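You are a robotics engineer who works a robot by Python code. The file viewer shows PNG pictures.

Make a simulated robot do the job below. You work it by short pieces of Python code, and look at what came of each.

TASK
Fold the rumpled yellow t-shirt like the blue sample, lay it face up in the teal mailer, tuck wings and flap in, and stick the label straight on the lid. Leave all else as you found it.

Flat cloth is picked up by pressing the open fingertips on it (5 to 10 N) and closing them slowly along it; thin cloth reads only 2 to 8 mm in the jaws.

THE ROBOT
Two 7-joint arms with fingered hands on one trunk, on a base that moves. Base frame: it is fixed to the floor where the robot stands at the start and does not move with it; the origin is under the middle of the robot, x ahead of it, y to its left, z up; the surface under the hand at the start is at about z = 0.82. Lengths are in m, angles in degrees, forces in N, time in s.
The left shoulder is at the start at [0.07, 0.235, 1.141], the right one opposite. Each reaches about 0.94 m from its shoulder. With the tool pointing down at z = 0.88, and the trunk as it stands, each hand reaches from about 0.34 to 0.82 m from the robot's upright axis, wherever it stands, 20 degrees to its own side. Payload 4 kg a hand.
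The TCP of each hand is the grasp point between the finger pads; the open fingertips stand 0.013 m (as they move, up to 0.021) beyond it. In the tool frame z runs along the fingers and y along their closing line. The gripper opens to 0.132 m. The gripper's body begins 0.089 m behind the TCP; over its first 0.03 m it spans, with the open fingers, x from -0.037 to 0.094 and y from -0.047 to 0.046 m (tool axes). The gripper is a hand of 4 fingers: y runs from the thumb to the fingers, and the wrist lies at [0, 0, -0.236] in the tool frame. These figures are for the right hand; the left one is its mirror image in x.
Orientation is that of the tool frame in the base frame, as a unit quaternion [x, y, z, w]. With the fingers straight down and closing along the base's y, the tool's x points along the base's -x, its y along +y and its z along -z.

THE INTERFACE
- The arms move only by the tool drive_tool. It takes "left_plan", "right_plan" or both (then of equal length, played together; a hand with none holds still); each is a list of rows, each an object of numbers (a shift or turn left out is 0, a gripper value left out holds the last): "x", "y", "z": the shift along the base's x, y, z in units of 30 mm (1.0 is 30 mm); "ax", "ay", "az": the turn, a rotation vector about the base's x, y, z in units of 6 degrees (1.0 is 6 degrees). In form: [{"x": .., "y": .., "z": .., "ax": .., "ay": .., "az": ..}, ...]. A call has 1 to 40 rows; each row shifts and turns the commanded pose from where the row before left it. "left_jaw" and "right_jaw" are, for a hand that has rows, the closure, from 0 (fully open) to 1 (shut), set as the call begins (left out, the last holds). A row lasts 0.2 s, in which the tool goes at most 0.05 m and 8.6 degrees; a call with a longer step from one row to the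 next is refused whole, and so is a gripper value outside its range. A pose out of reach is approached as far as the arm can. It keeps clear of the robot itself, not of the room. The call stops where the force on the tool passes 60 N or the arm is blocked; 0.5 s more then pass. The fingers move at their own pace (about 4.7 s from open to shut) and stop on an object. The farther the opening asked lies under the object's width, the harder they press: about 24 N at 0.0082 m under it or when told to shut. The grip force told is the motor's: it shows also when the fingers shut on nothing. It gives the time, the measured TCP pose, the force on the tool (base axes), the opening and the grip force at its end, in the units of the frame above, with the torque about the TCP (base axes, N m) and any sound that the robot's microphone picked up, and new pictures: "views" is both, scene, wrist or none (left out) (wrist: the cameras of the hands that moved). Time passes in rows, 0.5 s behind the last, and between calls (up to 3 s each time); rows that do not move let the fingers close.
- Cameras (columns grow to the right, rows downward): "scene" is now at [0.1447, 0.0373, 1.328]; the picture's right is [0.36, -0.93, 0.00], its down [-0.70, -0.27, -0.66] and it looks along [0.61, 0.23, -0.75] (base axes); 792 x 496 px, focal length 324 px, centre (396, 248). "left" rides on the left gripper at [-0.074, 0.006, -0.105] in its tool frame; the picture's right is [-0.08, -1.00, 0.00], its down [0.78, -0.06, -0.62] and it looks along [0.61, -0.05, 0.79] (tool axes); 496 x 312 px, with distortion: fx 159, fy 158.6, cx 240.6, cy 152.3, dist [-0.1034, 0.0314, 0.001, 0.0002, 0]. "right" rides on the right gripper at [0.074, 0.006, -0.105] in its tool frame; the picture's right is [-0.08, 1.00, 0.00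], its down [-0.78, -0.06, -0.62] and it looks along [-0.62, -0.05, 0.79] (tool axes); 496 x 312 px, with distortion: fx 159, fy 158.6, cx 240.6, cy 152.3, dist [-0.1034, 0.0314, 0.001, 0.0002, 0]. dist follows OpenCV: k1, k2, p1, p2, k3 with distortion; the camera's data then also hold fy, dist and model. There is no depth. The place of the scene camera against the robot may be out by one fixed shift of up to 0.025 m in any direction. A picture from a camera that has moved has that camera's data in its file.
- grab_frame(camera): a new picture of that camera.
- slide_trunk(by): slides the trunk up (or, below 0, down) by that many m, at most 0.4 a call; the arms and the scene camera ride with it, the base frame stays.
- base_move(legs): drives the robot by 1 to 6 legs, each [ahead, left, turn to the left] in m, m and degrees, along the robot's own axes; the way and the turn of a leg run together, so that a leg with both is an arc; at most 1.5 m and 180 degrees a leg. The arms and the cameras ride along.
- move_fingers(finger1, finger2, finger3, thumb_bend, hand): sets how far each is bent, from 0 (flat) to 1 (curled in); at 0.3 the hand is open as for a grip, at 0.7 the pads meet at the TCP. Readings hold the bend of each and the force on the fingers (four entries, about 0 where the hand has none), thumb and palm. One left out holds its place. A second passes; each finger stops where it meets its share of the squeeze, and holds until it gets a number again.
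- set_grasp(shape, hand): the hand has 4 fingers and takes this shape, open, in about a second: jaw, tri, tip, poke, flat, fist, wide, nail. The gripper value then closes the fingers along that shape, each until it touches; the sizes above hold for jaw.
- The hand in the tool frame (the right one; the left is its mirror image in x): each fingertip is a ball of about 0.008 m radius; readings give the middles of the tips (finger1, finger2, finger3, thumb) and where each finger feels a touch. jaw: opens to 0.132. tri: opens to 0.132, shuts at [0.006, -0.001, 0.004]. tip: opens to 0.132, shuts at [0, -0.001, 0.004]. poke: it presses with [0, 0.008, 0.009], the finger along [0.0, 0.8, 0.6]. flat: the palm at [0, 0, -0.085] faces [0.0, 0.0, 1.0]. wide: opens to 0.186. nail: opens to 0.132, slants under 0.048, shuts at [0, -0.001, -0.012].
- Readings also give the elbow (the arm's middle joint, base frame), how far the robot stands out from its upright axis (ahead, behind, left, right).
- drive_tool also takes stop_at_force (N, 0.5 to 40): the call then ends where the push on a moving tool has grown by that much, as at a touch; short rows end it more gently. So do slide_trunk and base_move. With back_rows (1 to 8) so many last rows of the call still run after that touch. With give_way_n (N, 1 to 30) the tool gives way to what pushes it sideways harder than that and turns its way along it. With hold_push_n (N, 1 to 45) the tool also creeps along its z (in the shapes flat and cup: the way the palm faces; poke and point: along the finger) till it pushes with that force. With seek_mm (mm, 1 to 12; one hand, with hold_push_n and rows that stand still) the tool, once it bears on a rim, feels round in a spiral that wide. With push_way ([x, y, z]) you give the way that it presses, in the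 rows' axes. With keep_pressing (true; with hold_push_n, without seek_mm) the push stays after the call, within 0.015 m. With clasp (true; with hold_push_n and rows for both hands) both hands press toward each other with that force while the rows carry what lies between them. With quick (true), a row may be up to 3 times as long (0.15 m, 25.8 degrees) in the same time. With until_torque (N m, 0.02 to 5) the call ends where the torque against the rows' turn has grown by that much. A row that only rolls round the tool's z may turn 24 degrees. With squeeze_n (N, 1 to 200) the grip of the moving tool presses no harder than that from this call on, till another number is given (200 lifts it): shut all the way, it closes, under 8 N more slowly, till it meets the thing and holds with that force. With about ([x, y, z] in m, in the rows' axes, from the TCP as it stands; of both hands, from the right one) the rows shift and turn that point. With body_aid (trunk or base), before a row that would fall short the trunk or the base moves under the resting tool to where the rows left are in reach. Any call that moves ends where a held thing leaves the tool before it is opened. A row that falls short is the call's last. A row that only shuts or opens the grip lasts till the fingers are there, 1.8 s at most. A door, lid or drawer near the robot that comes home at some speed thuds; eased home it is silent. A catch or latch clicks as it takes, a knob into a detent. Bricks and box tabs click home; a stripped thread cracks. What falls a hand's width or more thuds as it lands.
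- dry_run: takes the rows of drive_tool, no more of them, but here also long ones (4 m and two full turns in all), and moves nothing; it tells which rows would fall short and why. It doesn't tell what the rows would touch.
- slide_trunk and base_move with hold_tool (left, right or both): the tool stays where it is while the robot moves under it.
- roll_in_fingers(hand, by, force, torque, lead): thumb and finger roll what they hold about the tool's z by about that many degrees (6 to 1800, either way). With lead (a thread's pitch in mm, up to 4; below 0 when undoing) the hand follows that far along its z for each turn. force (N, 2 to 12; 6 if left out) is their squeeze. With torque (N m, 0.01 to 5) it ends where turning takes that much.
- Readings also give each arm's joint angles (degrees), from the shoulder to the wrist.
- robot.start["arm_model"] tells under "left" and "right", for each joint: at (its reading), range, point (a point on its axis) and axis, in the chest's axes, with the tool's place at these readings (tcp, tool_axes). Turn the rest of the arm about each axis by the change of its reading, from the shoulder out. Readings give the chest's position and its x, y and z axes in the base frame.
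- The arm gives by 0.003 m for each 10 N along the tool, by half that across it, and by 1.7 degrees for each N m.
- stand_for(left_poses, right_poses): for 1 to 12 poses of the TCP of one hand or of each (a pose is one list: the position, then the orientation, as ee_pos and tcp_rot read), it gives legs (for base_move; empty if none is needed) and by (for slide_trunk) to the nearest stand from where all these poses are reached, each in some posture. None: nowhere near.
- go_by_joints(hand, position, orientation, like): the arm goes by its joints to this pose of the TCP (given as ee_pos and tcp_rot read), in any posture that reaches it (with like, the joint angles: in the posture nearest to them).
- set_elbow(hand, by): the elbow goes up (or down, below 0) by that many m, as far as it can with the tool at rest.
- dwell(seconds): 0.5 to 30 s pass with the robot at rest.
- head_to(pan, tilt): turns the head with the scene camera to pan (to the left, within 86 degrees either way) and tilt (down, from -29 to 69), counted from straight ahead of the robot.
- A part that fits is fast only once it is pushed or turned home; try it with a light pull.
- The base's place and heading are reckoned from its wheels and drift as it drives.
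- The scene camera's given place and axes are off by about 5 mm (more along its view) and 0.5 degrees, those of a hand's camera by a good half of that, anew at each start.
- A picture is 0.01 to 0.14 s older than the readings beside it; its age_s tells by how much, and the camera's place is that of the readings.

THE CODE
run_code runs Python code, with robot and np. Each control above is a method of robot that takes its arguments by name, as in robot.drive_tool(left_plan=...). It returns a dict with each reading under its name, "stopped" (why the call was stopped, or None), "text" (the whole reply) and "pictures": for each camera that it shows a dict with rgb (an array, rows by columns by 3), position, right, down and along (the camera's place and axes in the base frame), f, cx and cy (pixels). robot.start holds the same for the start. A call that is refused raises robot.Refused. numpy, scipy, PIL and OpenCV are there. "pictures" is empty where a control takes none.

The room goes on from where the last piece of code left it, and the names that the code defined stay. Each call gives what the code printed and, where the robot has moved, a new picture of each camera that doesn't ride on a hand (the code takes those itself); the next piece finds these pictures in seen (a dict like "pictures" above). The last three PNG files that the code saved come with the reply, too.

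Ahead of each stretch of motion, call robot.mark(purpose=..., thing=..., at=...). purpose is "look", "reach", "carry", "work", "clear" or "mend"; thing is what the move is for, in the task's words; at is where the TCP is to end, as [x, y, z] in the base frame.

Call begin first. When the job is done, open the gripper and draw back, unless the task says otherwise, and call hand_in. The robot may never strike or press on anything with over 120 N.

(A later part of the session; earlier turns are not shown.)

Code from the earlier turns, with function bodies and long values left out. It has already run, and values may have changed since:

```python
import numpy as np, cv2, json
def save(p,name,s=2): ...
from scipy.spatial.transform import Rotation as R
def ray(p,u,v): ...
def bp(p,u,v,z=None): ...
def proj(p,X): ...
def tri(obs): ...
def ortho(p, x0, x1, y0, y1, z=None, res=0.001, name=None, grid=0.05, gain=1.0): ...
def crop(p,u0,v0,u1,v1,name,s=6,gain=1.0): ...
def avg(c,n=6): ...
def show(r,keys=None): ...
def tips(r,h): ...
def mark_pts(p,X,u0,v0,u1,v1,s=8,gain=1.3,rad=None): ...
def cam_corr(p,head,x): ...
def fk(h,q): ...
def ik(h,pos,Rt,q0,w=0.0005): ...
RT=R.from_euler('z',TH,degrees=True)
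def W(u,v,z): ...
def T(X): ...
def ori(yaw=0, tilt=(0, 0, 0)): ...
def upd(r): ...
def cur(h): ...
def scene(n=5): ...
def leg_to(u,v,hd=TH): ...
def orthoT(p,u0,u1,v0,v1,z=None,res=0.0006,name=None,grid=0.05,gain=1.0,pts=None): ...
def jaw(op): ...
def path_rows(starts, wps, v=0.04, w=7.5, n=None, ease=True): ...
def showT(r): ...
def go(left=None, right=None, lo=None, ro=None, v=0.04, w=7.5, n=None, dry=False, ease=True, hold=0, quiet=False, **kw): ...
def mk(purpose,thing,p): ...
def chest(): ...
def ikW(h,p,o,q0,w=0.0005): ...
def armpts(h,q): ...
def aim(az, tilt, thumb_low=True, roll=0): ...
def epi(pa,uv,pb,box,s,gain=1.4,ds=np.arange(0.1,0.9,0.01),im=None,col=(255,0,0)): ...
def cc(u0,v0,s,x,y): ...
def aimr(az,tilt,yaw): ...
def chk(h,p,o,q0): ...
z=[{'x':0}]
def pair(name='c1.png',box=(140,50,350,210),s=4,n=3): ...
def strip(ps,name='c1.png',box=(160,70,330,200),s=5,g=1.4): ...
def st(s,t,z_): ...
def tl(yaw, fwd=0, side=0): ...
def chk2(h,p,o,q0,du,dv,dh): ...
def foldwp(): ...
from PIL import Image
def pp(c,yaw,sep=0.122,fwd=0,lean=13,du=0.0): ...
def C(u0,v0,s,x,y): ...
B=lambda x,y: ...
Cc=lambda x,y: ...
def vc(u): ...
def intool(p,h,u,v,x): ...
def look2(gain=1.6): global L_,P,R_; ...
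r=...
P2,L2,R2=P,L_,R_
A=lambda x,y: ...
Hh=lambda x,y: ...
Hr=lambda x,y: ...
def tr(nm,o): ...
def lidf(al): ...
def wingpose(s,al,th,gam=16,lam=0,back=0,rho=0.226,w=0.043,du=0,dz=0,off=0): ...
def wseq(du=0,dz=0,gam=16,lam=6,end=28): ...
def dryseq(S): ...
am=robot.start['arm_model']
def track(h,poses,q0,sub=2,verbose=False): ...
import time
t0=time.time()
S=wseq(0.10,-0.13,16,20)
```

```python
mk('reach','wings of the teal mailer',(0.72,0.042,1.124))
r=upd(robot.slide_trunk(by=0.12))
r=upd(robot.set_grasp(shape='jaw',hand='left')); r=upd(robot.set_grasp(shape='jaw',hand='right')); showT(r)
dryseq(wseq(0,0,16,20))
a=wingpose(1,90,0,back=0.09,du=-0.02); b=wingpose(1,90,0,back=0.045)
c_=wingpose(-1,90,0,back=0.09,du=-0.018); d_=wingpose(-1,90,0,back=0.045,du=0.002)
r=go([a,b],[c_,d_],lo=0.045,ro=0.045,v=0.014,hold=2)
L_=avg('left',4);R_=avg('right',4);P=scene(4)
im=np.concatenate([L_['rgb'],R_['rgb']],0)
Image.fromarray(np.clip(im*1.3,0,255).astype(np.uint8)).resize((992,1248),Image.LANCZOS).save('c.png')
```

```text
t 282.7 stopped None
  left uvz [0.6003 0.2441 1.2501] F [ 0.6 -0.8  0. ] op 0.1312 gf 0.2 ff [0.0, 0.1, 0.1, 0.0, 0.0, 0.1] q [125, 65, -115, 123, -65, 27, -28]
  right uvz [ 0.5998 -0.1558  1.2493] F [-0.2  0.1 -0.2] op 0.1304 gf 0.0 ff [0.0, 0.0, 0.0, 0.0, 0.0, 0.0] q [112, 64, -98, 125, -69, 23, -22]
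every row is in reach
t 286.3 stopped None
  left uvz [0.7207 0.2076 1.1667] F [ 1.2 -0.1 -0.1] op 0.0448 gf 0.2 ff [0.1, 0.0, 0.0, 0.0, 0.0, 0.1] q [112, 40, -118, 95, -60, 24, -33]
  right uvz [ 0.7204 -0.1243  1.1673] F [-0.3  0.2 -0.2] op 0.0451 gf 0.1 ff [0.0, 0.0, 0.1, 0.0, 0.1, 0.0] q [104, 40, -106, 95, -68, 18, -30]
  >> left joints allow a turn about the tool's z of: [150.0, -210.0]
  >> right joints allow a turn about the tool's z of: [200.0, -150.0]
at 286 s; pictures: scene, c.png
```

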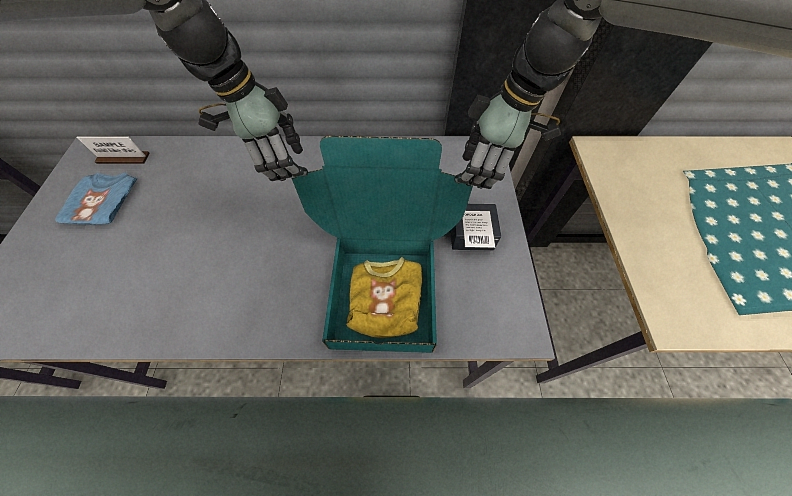

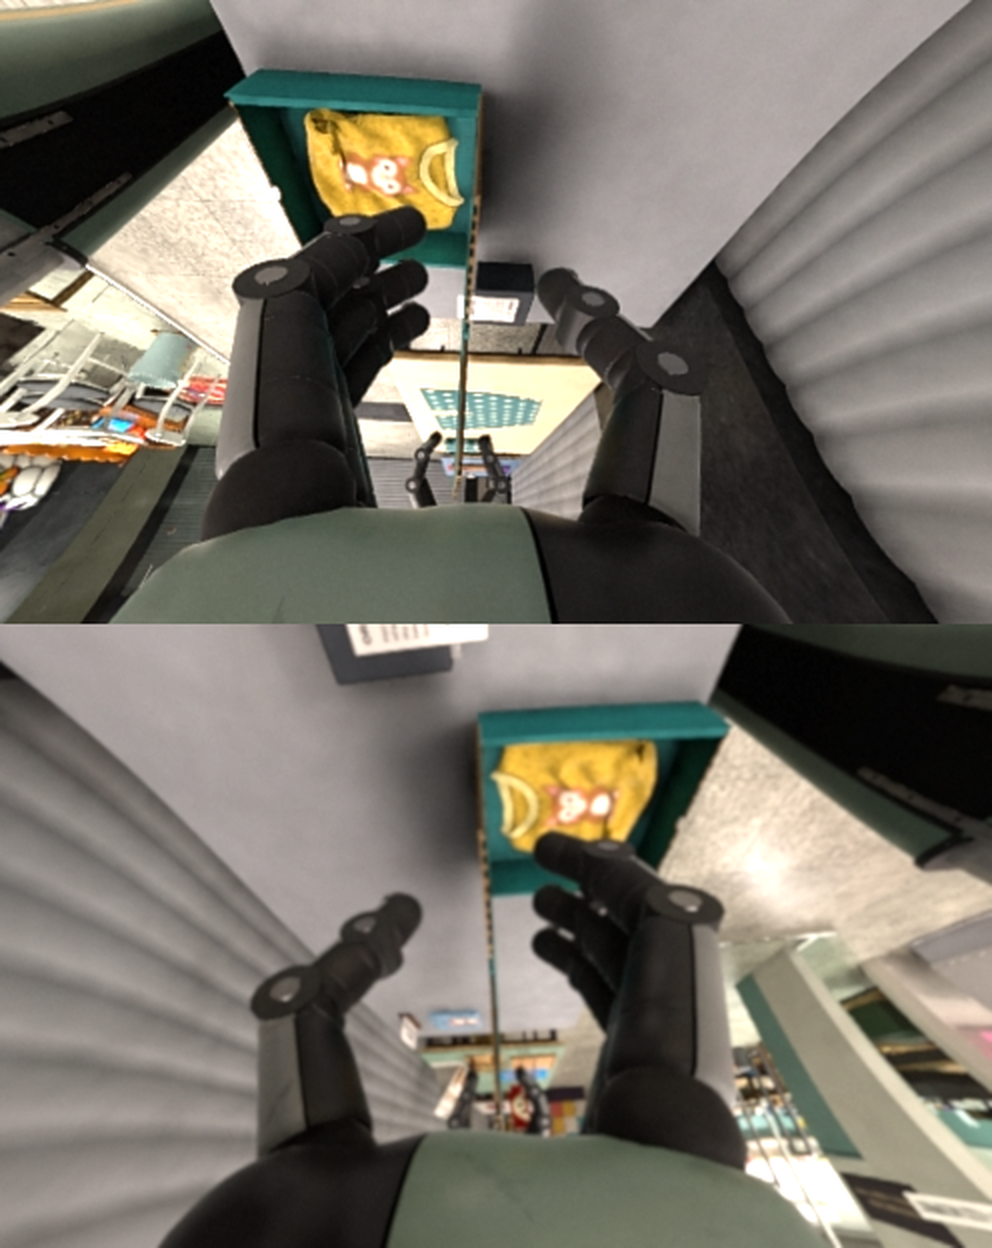

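```python
crop(L_,90,20,270,200,'a.png',6,1.4); crop(R_,210,25,390,205,'b.png',6,1.5)
for nm,p,uv,zz in (('L BLt',L_,Hh(481,97),0.898),('L FLt',L_,Hh(225,96),0.898),('L FLb',L_,Hh(259,69),0.82),('L BLb',L_,Hh(481,85),0.82),('L wing',L_,Hh(470,290),1.135),
                   ('R BRt',R_,Hr(479,737),0.898),('R FRt',R_,Hr(732,728),0.898),('R FRb',R_,Hr(702,702),0.82),('R BRb',R_,Hr(479,714),0.82),('R wing',R_,Hr(489,905),1.135)):
    print(nm,T(bp(p,*uv,zz)).round(4))
```

```text
L BLt [0.7165 0.183  0.898 ]
L FLt [0.4493 0.173  0.898 ]
L FLb [0.4496 0.1742 0.82  ]
L BLb [0.7158 0.1684 0.82  ]
L wing [0.7163 0.1668 1.135 ]
R BRt [ 0.7213 -0.0836  0.898 ]
R FRt [ 0.4521 -0.0759  0.898 ]
R FRb [ 0.4481 -0.0754  0.82  ]
R BRb [ 0.7205 -0.0795  0.82  ]
R wing [ 0.7188 -0.0902  1.135 ]
at 286 s; pictures: a.png, b.png
```

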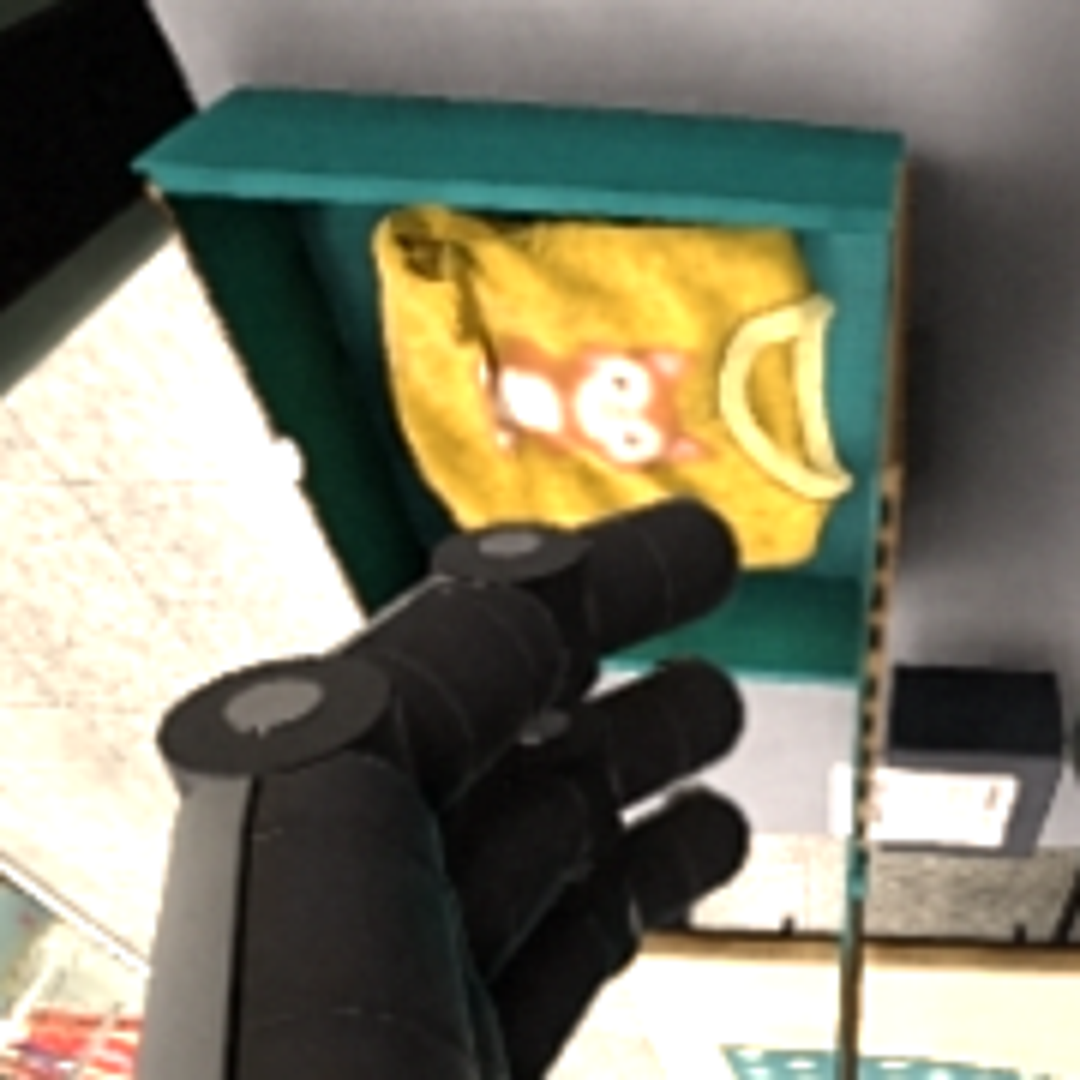

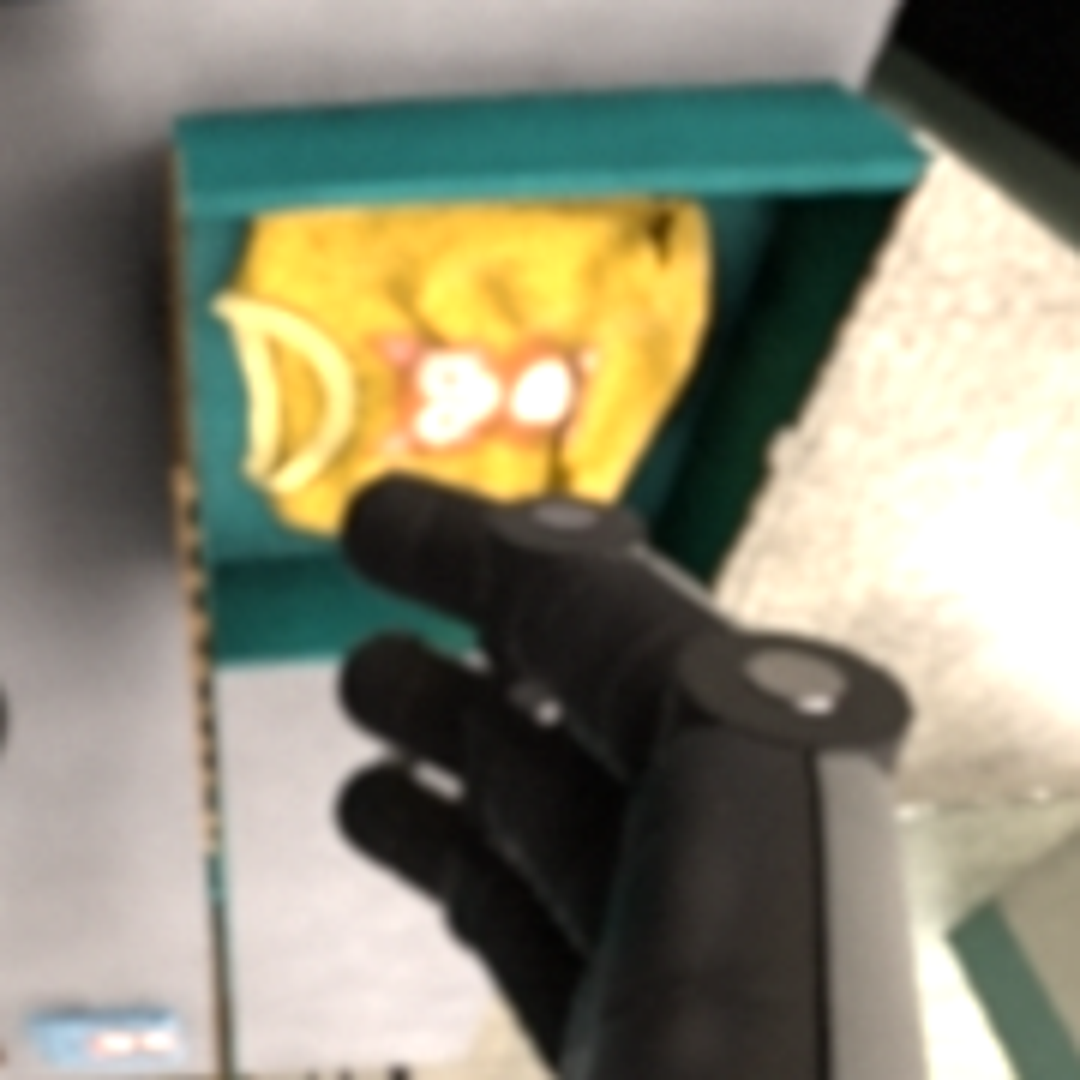

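```python
for nm,p,uv,zz in (('L corner',L_,C(90,20,6,890,465),1.129),('L root',L_,C(90,20,6,862,850),1.155),('L lid top',L_,C(90,20,6,857,900),1.162),
                   ('R corner',R_,C(210,25,6,182,465),1.131),('R root',R_,C(210,25,6,213,855),1.156),('R lid top',R_,C(210,25,6,218,905),1.163)):
    print(nm,T(bp(p,*uv,zz)).round(4))
X=tri([(L_,*C(90,20,6,890,465)),(L2,*Hh(706,311))]); print('L',T(X[0]).round(4),X[1])
X=tri([(R_,*C(210,25,6,182,465)),(R2,*Hr(248,940))]); print('R',T(X[0]).round(4),X[1])
```

```text
L corner [0.7166 0.2269 1.129 ]
L root [0.7155 0.163  1.155 ]
L lid top [0.715  0.1568 1.162 ]
R corner [ 0.7193 -0.1383  1.131 ]
R root [ 0.7201 -0.0678  1.156 ]
R lid top [ 0.7199 -0.0607  1.163 ]
L [0.7165 0.2262 1.1284] [0.00015880921447284572, 0.00015880921447272744]
R [ 0.7191 -0.139   1.1324] [0.00030360820268906727, 0.00030360820268930525]
at 286 s; pictures: none, as the robot has not moved
```

```python
OFF={1:np.array([-0.007,0.0025,-0.001]),-1:np.array([-0.003,0.001,0.002])}
def wp(s,al,th,**k):
    p,o=wingpose(s,al,th,**k); return p+OFF[s],o
r=go([wp(1,90,0,back=0.025),wp(1,90,0)],[wp(-1,90,0,back=0.025),wp(-1,90,0)],lo=0.022,ro=0.022,v=0.012,quiet=True)
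r=upd(robot.drive_tool(left_plan=z*3,right_plan=z*3,left_jaw=1.0,right_jaw=1.0,squeeze_n=7)); showT(r)
def ft(r):
    for h in ('left','right'): print('   ',h,'F',RT.inv().apply(r[h+'_wrist_force']).round(1),'M',RT.inv().apply(r[h+'_wrist_torque']).round(2),'bend',r[h+'_bend'])
ft(r)
def look3(g=1.3):
    global L_,R_,P
    L_=avg('left',3);R_=avg('right',3);P=scene(4)
    im=np.concatenate([L_['rgb'],R_['rgb']],0)
    Image.fromarray(np.clip(im*g,0,255).astype(np.uint8)).resize((992,1248),Image.LANCZOS).save('c.png')
    crop(P,250,110,530,390,'a.png',4,1.4)
look3()
```

```text
t 290.2 stopped None
  left uvz [0.7145 0.1983 1.1234] F [ 1.1 -0.1  0.4] op 0.0 gf 7.2 ff [2.2, 2.3, 2.1, 0.1, 6.8, 0.0] q [107, 38, -120, 96, -56, 20, -32]
  right uvz [ 0.7146 -0.1105  1.1257] F [-0.4  0.1  0.1] op 0.0 gf 7.1 ff [1.4, 2.9, 2.8, 0.0, 7.1, 0.0] q [99, 38, -106, 96, -65, 14, -29]
  >> left joints allow a turn about the tool's z of: [150.0, -210.0]
  >> right joints allow a turn about the tool's z of: [210.0, -160.0]
    left F [ 1.1 -0.1  0.4] M [ 0.02  0.15 -0.06] bend [0.7, 0.7, 0.7, 0.7]
    right F [-0.4  0.1  0.1] M [ 0.01 -0.04  0.02] bend [0.7, 0.7, 0.7, 0.7]
at 290 s; pictures: scene, c.png, a.png
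```

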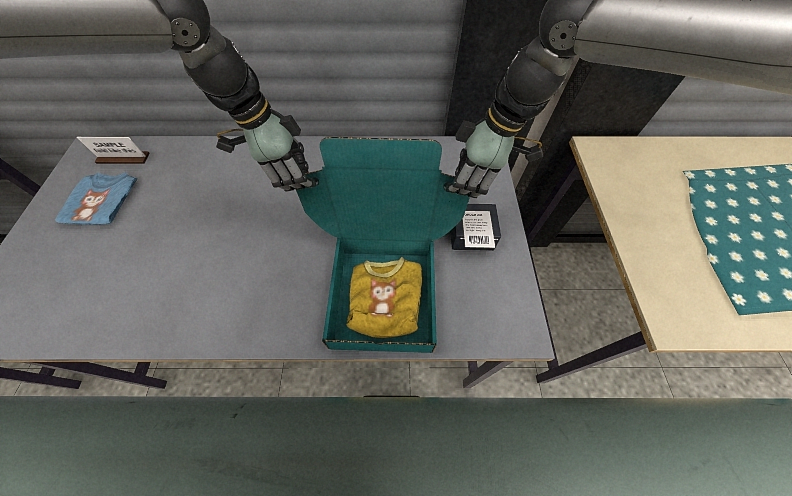

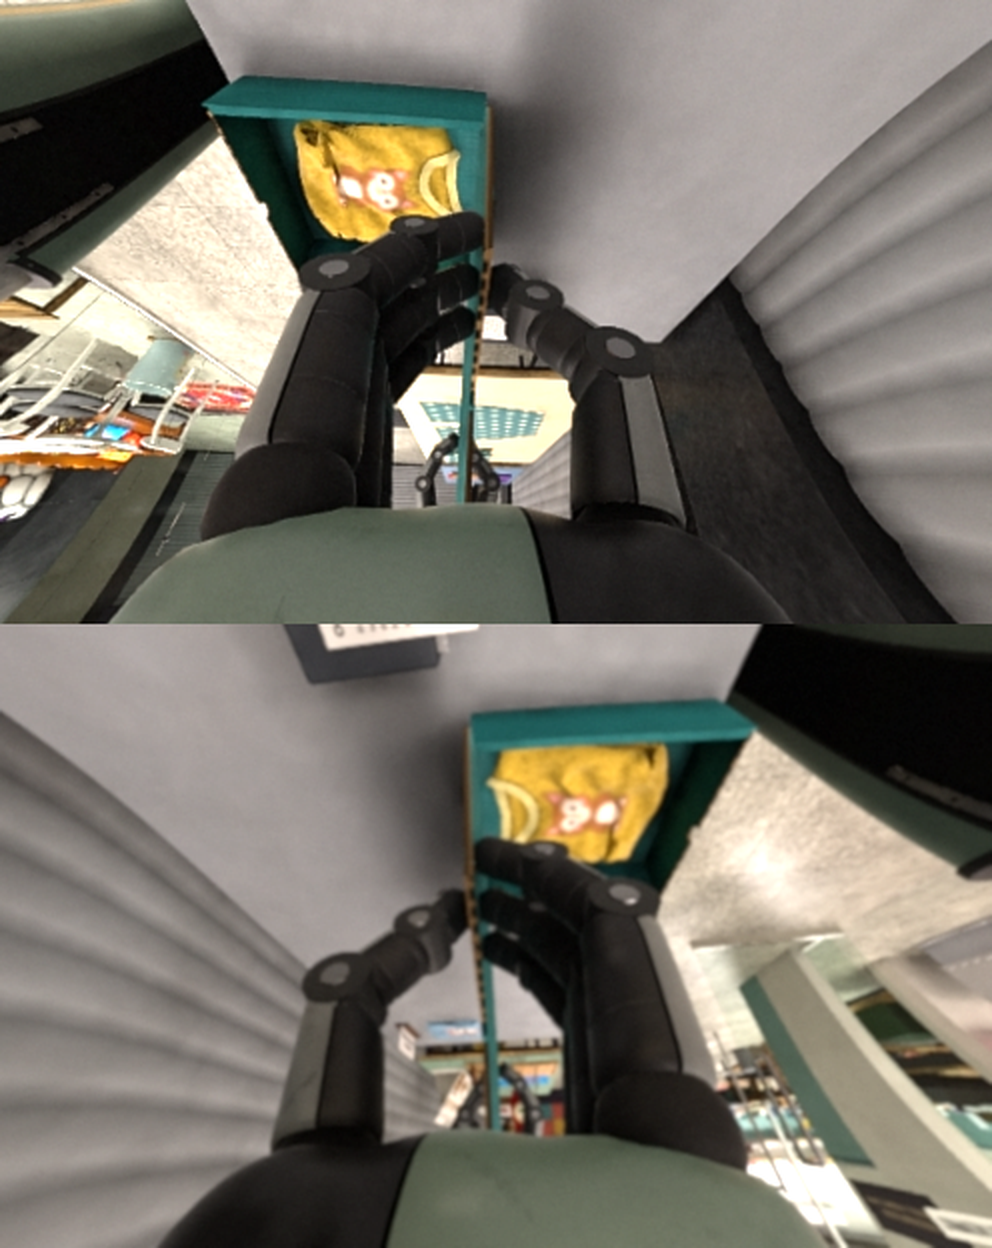

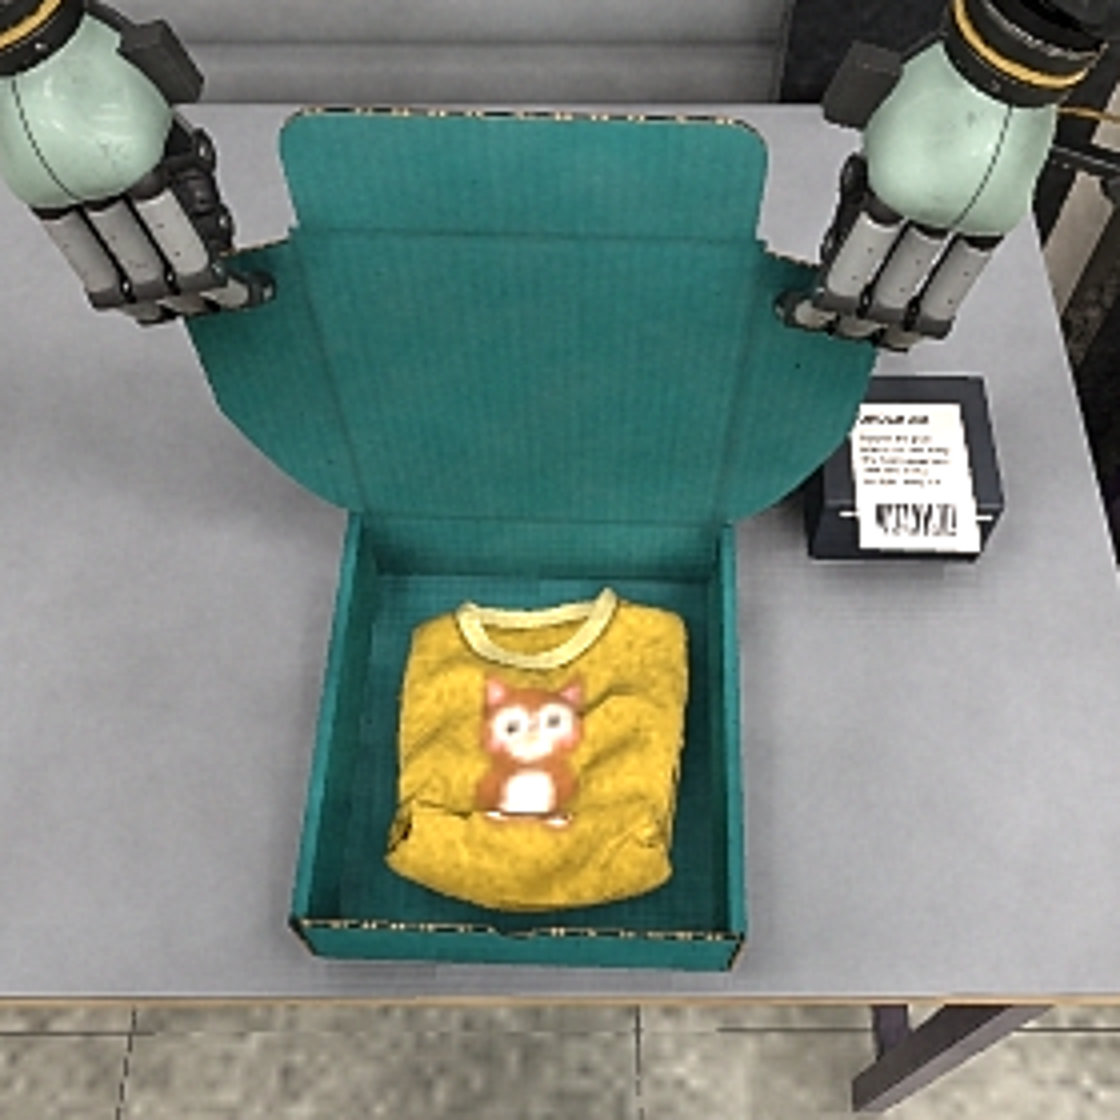

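```python
mk('work','fold the wings of the teal mailer in',(0.672,0.042,1.124))
ths=[10,20,30,40,50]
r=go([wp(1,90,t,lam=8*t/98) for t in ths],[wp(-1,90,t,lam=8*t/98) for t in ths],w=6); ft(r); look3()
```

```text
t 292.9 stopped None
  left uvz [0.681  0.1854 1.1229] F [1.  4.8 0.7] op 0.0 gf 7.5 ff [0.7, 1.4, 3.8, 0.0, 9.4, 0.1] q [104, 45, -112, 112, -59, 1, 25]
  right uvz [ 0.6818 -0.0969  1.1257] F [-0.5 -5.  -0.2] op 0.0 gf 6.8 ff [0.1, 1.5, 3.4, 0.0, 8.7, 0.1] q [96, 42, -100, 111, -67, -3, 29]
  >> left joints allow a turn about the tool's z of: [200.0, -150.0]
  >> right joints allow a turn about the tool's z of: [140.0, -210.0]
    left F [1.  4.8 0.7] M [ 0.07  0.11 -0.09] bend [0.72, 0.7, 0.69, 0.7]
    right F [-0.5 -5.  -0.2] M [-0.1  -0.06  0.05] bend [0.71, 0.71, 0.7, 0.7]
at 293 s; pictures: scene, c.png, a.png
```

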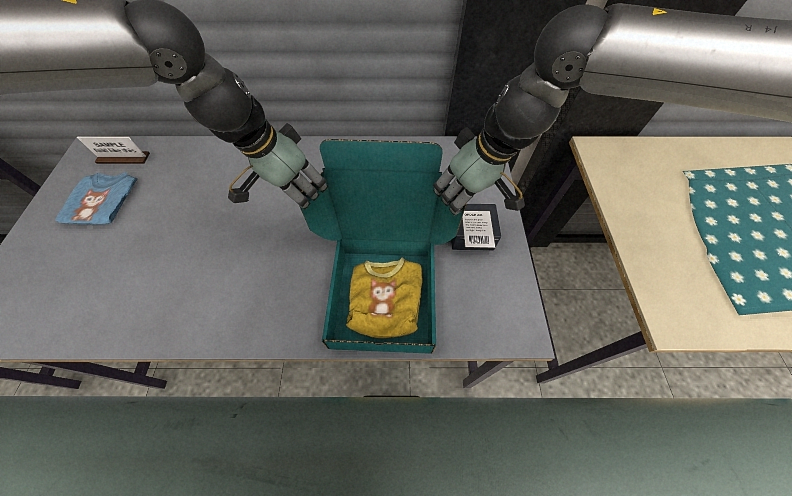

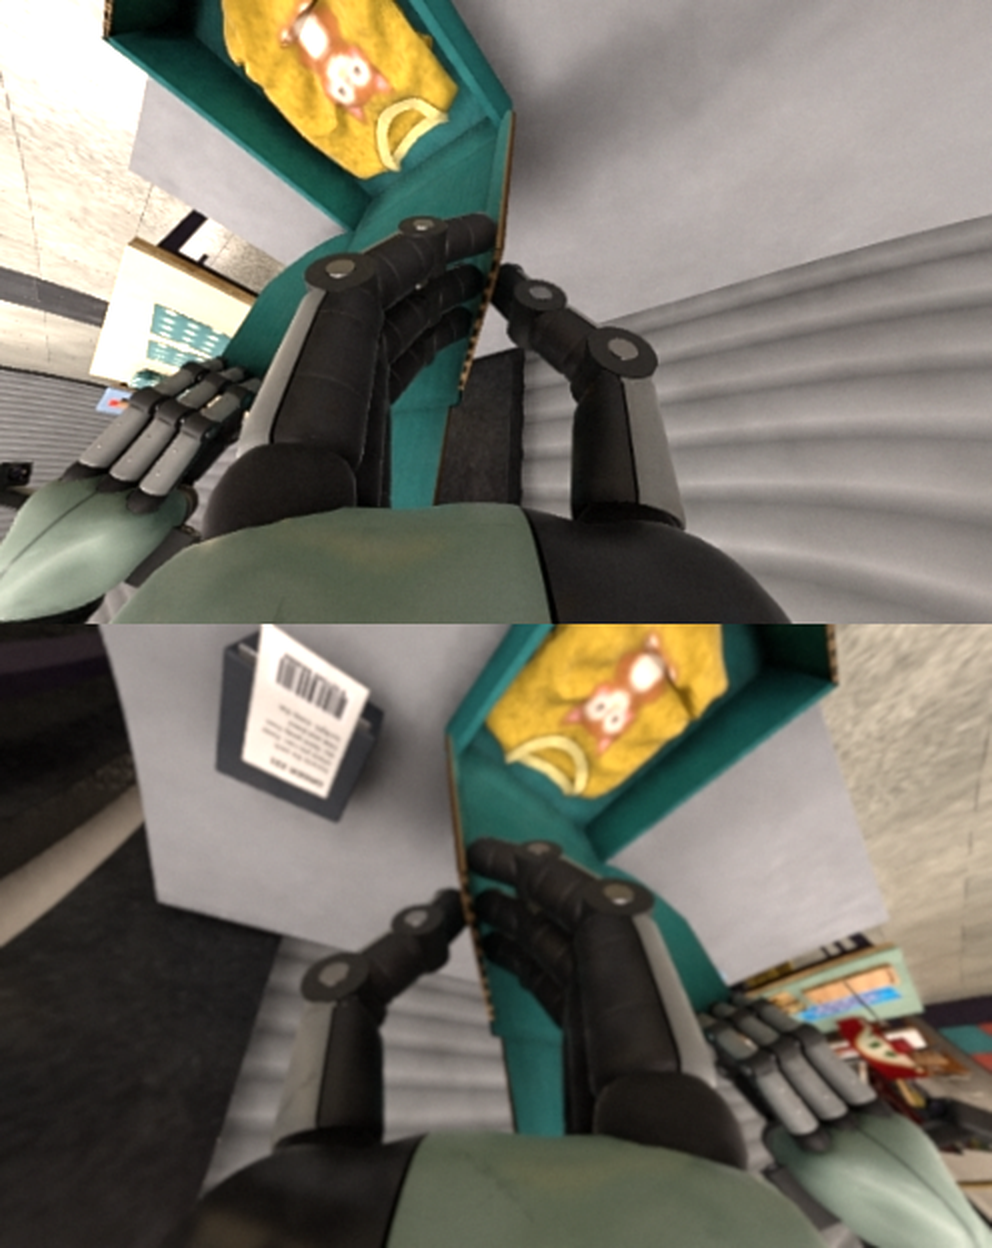

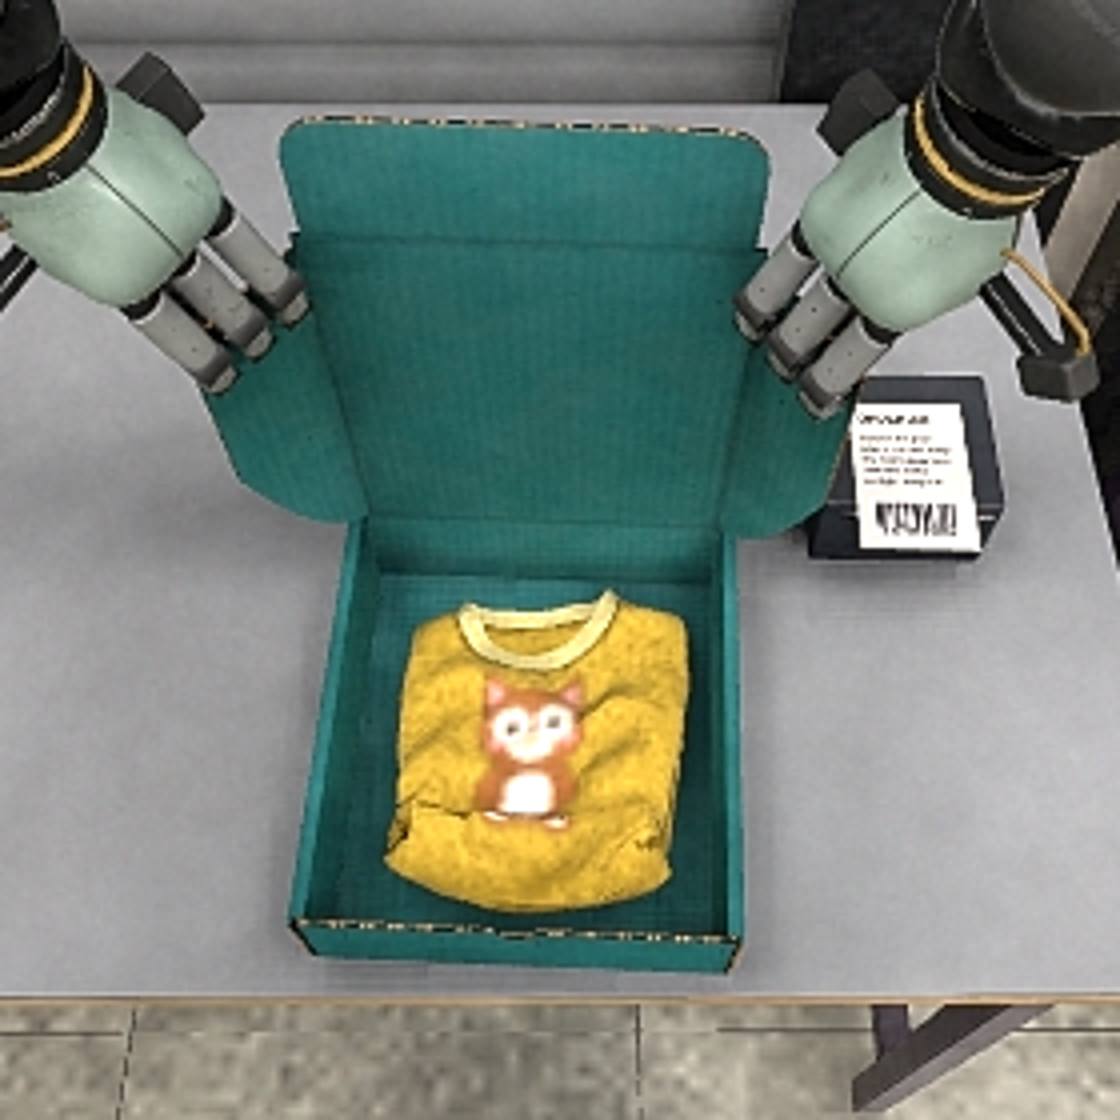

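```python
ths=[60,70,80,90,101]
r=go([wp(1,90,t,lam=8*t/98) for t in ths],[wp(-1,90,t,lam=8*t/98) for t in ths],w=6); ft(r); look3()
for h in ('left','right'): print(r[h+'_fingertips'])
```

```text
t 295.6 stopped None
  left uvz [0.6702 0.1458 1.123 ] F [-0.2  4.6  2. ] op 0.0 gf 7.1 ff [3.1, 0.6, 1.3, 0.1, 10.2, 0.0] q [102, 35, -108, 118, -67, -13, 90]
  right uvz [ 0.6728 -0.0596  1.1262] F [-0.2 -5.  -0.2] op 0.0 gf 6.9 ff [2.5, 1.3, 0.9, 0.0, 9.5, 0.0] q [100, 30, -106, 116, -71, -14, 96]
  >> left joints allow a turn about the tool's z of: [270.0, -80.0]
  >> right joints allow a turn about the tool's z of: [80.0, -280.0]
    left F [-0.2  4.6  2. ] M [0.06 0.06 0.08] bend [0.71, 0.7, 0.7, 0.7]
    right F [-0.2 -5.  -0.2] M [-0.07 -0.04 -0.07] bend [0.71, 0.71, 0.71, 0.7]
[[-0.0232, 0.0066, 0.004], [-0.0007, 0.0077, 0.0065], [0.0229, 0.0088, 0.0053], [0.0, -0.0102, 0.0036]]
[[0.0233, 0.0075, 0.0041], [0.001, 0.0063, 0.0065], [-0.0223, 0.0051, 0.0045], [0.0003, -0.0111, 0.0037]]
at 296 s; pictures: scene, c.png, a.png
```

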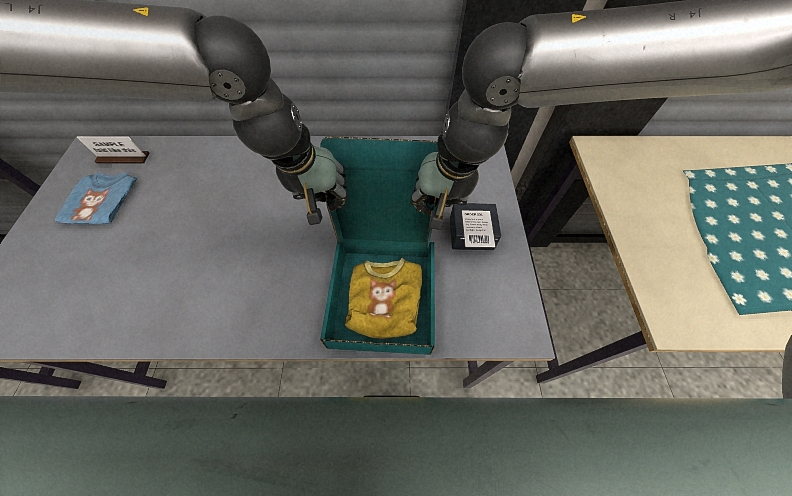

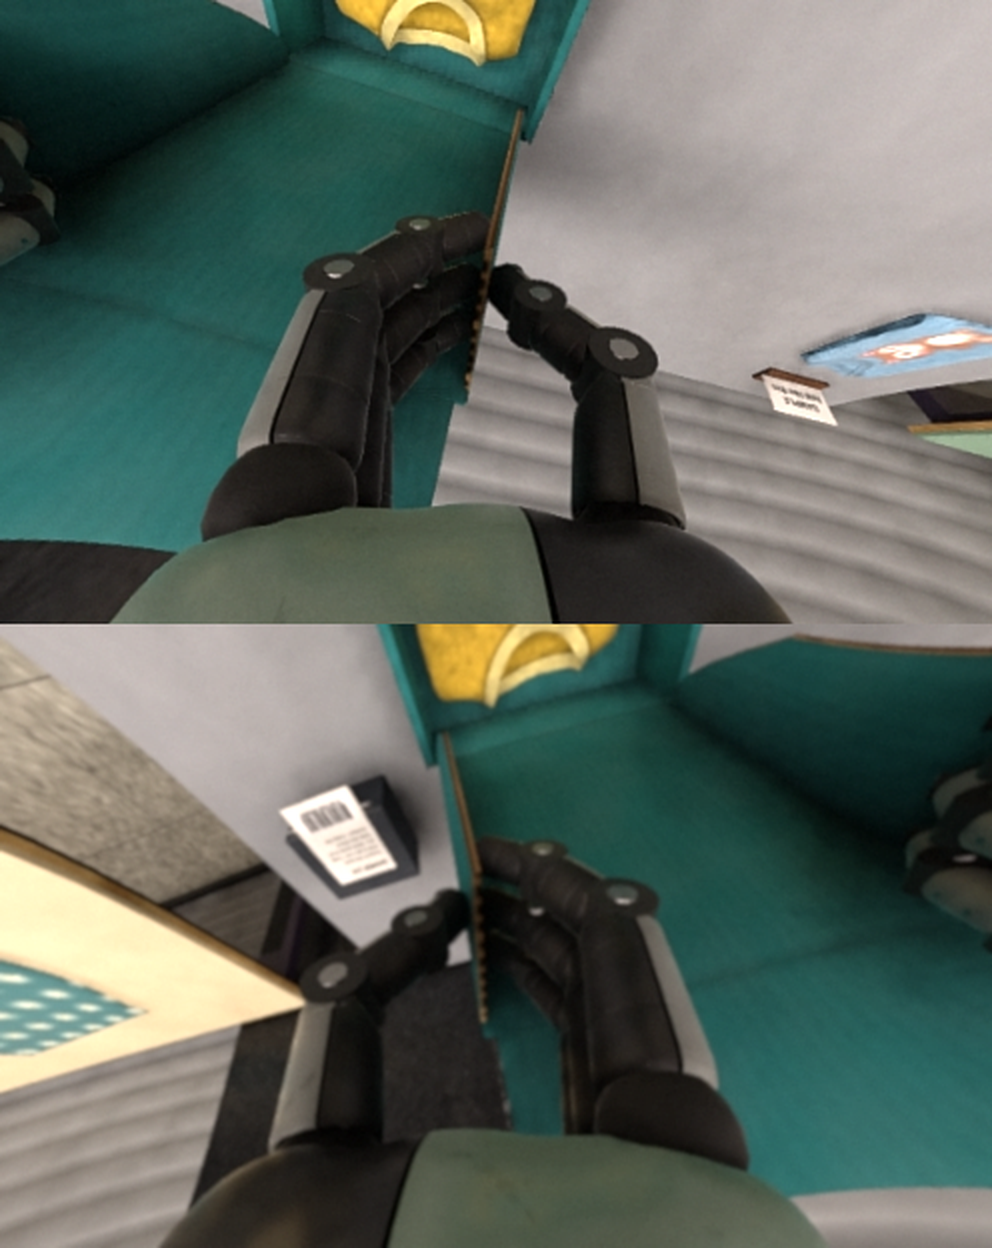

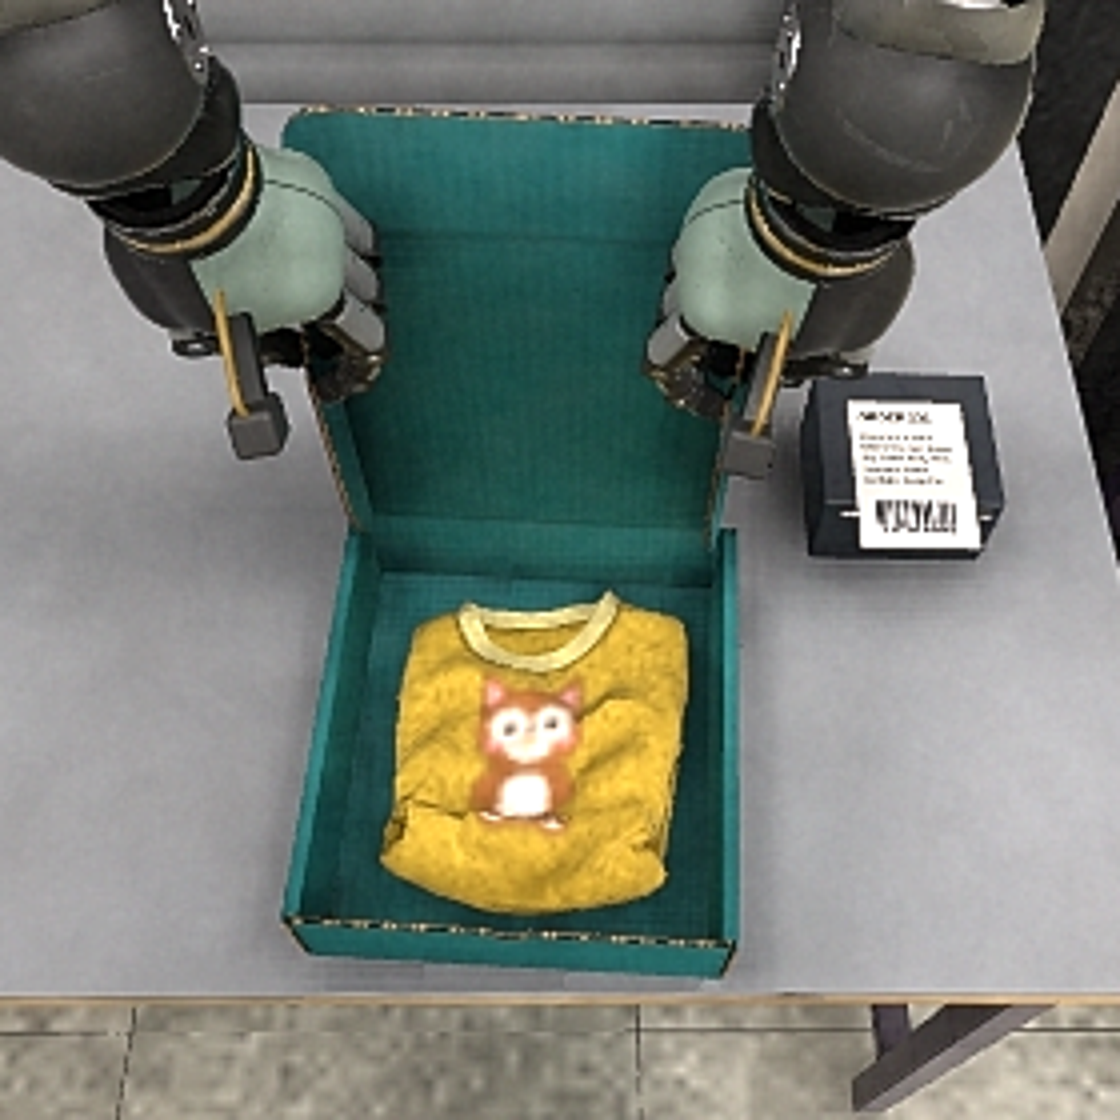

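```python
def lowseq(als):
    S={1:[],-1:[]}
    for al in als:
        lam=8+10*min(1,(90-al)/40); du=0.035*np.clip((58-al)/33,0,1)
        for s in S: S[s].append(wp(s,al,101,lam=lam,du=du))
    return S
S=lowseq([82,74,66,58,50,42,34,25]); d=dryseq(S)
if 'short' not in d['text']:
    mk('work','lower the lid, wings into the teal mailer',(0.53,0.042,0.955))
    S=lowseq([84,78,72,66,60,54,48,43])
    r=go(S[1],S[-1],v=0.02,w=4); ft(r); look3()
```

```text
left hand would fall short: row 10, 11, 12, 13, 14, 15, 16, 17, 18 (row 10: joint 4 at its end (1 is at the shoulder); short by 0.005 m and 1.0 degrees; another posture of the arm reaches the last pose; with body_aid the robot looks for a place from which the rows are in reach)
right hand would fall short: row 11, 12, 13, 14, 15, 16, 17, 18, 19, 20, 21, 22, 23, 24 (row 11: joint 5, 7 at its end (1 is at the shoulder); short by 0.006 m and 2.0 degrees; another posture of the arm reaches the last pose; with body_aid the robot looks for a place from which the rows are in reach)
at 296 s; pictures: scene
```

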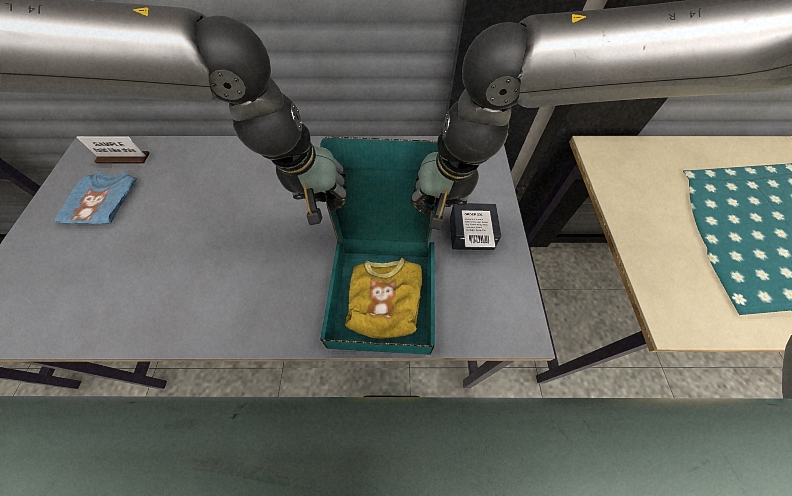

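```python
def lowseq(als,lam1=20,a_l=20,dumax=0.035,du0=58,du1=25,thr=101,gam1=16):
    S={1:[],-1:[]}
    for al in als:
        k=min(1,(90-al)/a_l); lam=8+(lam1-8)*k; du=dumax*np.clip((du0-al)/(du0-du1),0,1)
        gam=16+(gam1-16)*np.clip((90-al)/65,0,1)
        for s in S: S[s].append((wp(s,al,101,du=du)[0],wp(s,al,101+(thr-101)*k,lam=lam,gam=gam)[1]))
    return S
als=[82,74,66,58,50,42,34,25]
for kw in (dict(lam1=20),dict(lam1=20,thr=95),dict(lam1=24,thr=95),dict(lam1=20,thr=95,du0=75,du1=40),dict(lam1=20,thr=97,du0=75,du1=45,dumax=0.045),dict(lam1=20,thr=97,du0=85,du1=50,dumax=0.045)):
    print('==',kw); dryseq(lowseq(als,**kw))
```

```text
== {'lam1': 20}
right hand would fall short: row 10, 11, 12, 13, 14, 15, 16, 17 (row 10: joint 4 at its end (1 is at the shoulder); short by 0.007 m and 2.0 degrees; another posture of the arm reaches the last pose; with body_aid the robot looks for a place from which the rows are in reach)
== {'lam1': 20, 'thr': 95}
right hand would fall short: row 11 (row 11: joint 4 at its end (1 is at the shoulder); short by 0.008 m and 2.0 degrees; another posture of the arm reaches the last pose; with body_aid the robot looks for a place from which the rows are in reach)
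== {'lam1': 24, 'thr': 95}
every row is in reach
== {'lam1': 20, 'thr': 95, 'du0': 75, 'du1': 40}
right hand would fall short: row 11 (row 11: the arm can't take that pose from this posture; short by 0.006 m and 2.0 degrees; another posture of the arm reaches the last pose; with body_aid the robot looks for a place from which the rows are in reach)
== {'lam1': 20, 'thr': 97, 'du0': 75, 'du1': 45, 'dumax': 0.045}
right hand would fall short: row 11 (row 11: the arm can't take that pose from this posture; short by 0.005 m and 2.0 degrees; another posture of the arm reaches the last pose; with body_aid the robot looks for a place from which the rows are in reach)
== {'lam1': 20, 'thr': 97, 'du0': 85, 'du1': 50, 'dumax': 0.045}
every row is in reach
at 296 s; pictures: scene
```

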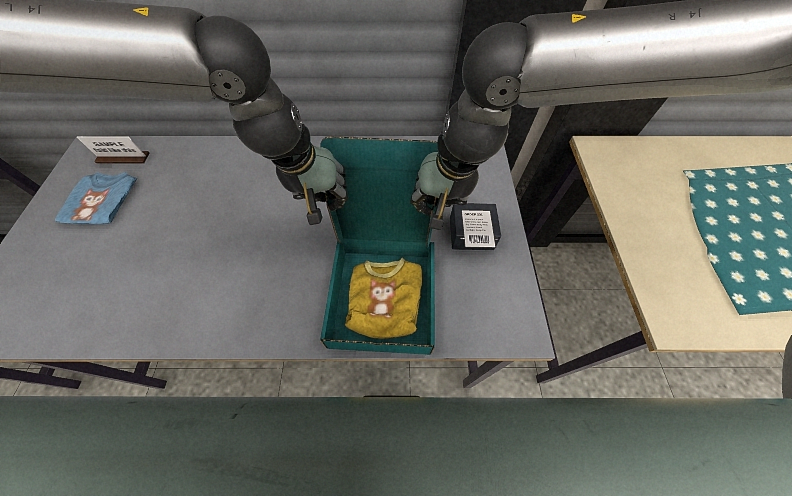

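```python
KW=dict(lam1=24,thr=95,du0=66,du1=28,dumax=0.038)
S=lowseq([84,78,72,66,60,54,48,43,37,31,25],**KW)
d=go(S[1],S[-1],v=0.02,w=5,dry=True)
if 'short' not in d['text']:
    mk('work','lower the lid, wings into the teal mailer',(0.53,0.042,0.955))
    S=lowseq([84,78,72,66,60,54,48,43],**KW)
    d=go(S[1],S[-1],v=0.02,w=5,dry=True)
    if 'short' not in d['text']:
        r=go(S[1],S[-1],v=0.02,w=5); ft(r); look3()
```

```text
18 rows: every row is in reach
left fingertips at the last pose, as now bent (base frame): [[0.508, 0.197, 0.932], [0.513, 0.197, 0.954], [0.515, 0.199, 0.977], [0.516, 0.214, 0.952]]
right fingertips at the last pose, as now bent (base frame): [[0.53, 0.015, 0.936], [0.536, 0.013, 0.958], [0.54, 0.01, 0.98], [0.542, -0.003, 0.956]]
14 rows: every row is in reach
left fingertips at the last pose, as now bent (base frame): [[0.515, 0.197, 0.999], [0.527, 0.198, 1.019], [0.536, 0.201, 1.04], [0.529, 0.215, 1.016]]
right fingertips at the last pose, as now bent (base frame): [[0.537, 0.015, 1.004], [0.55, 0.015, 1.023], [0.56, 0.012, 1.044], [0.555, -0.001, 1.02]]
t 298.9 stopped None
  left uvz [0.5427 0.1499 1.0216] F [0.5 5.1 3.3] op 0.0011 gf 7.1 ff [4.8, 0.8, 1.1, 0.0, 11.8, 0.0] q [35, 55, -120, 128, 68, -26, -47]
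  right uvz [ 0.5443 -0.0566  1.0241] F [-0.7 -5.1 -0.3] op 0.0 gf 7.3 ff [3.9, 1.5, 1.6, 0.0, 12.3, 0.1] q [28, 47, -112, 128, 72, -30, -56]
  >> left joints allow a turn about the tool's z of: [120.0, -220.0]
  >> right joints allow a turn about the tool's z of: [230.0, -120.0]
    left F [0.5 5.1 3.3] M [-0.06 -0.03  0.17] bend [0.7, 0.7, 0.71, 0.7]
    right F [-0.7 -5.1 -0.3] M [-0.02 -0.01 -0.11] bend [0.7, 0.7, 0.71, 0.69]
at 299 s; pictures: scene, c.png, a.png
```

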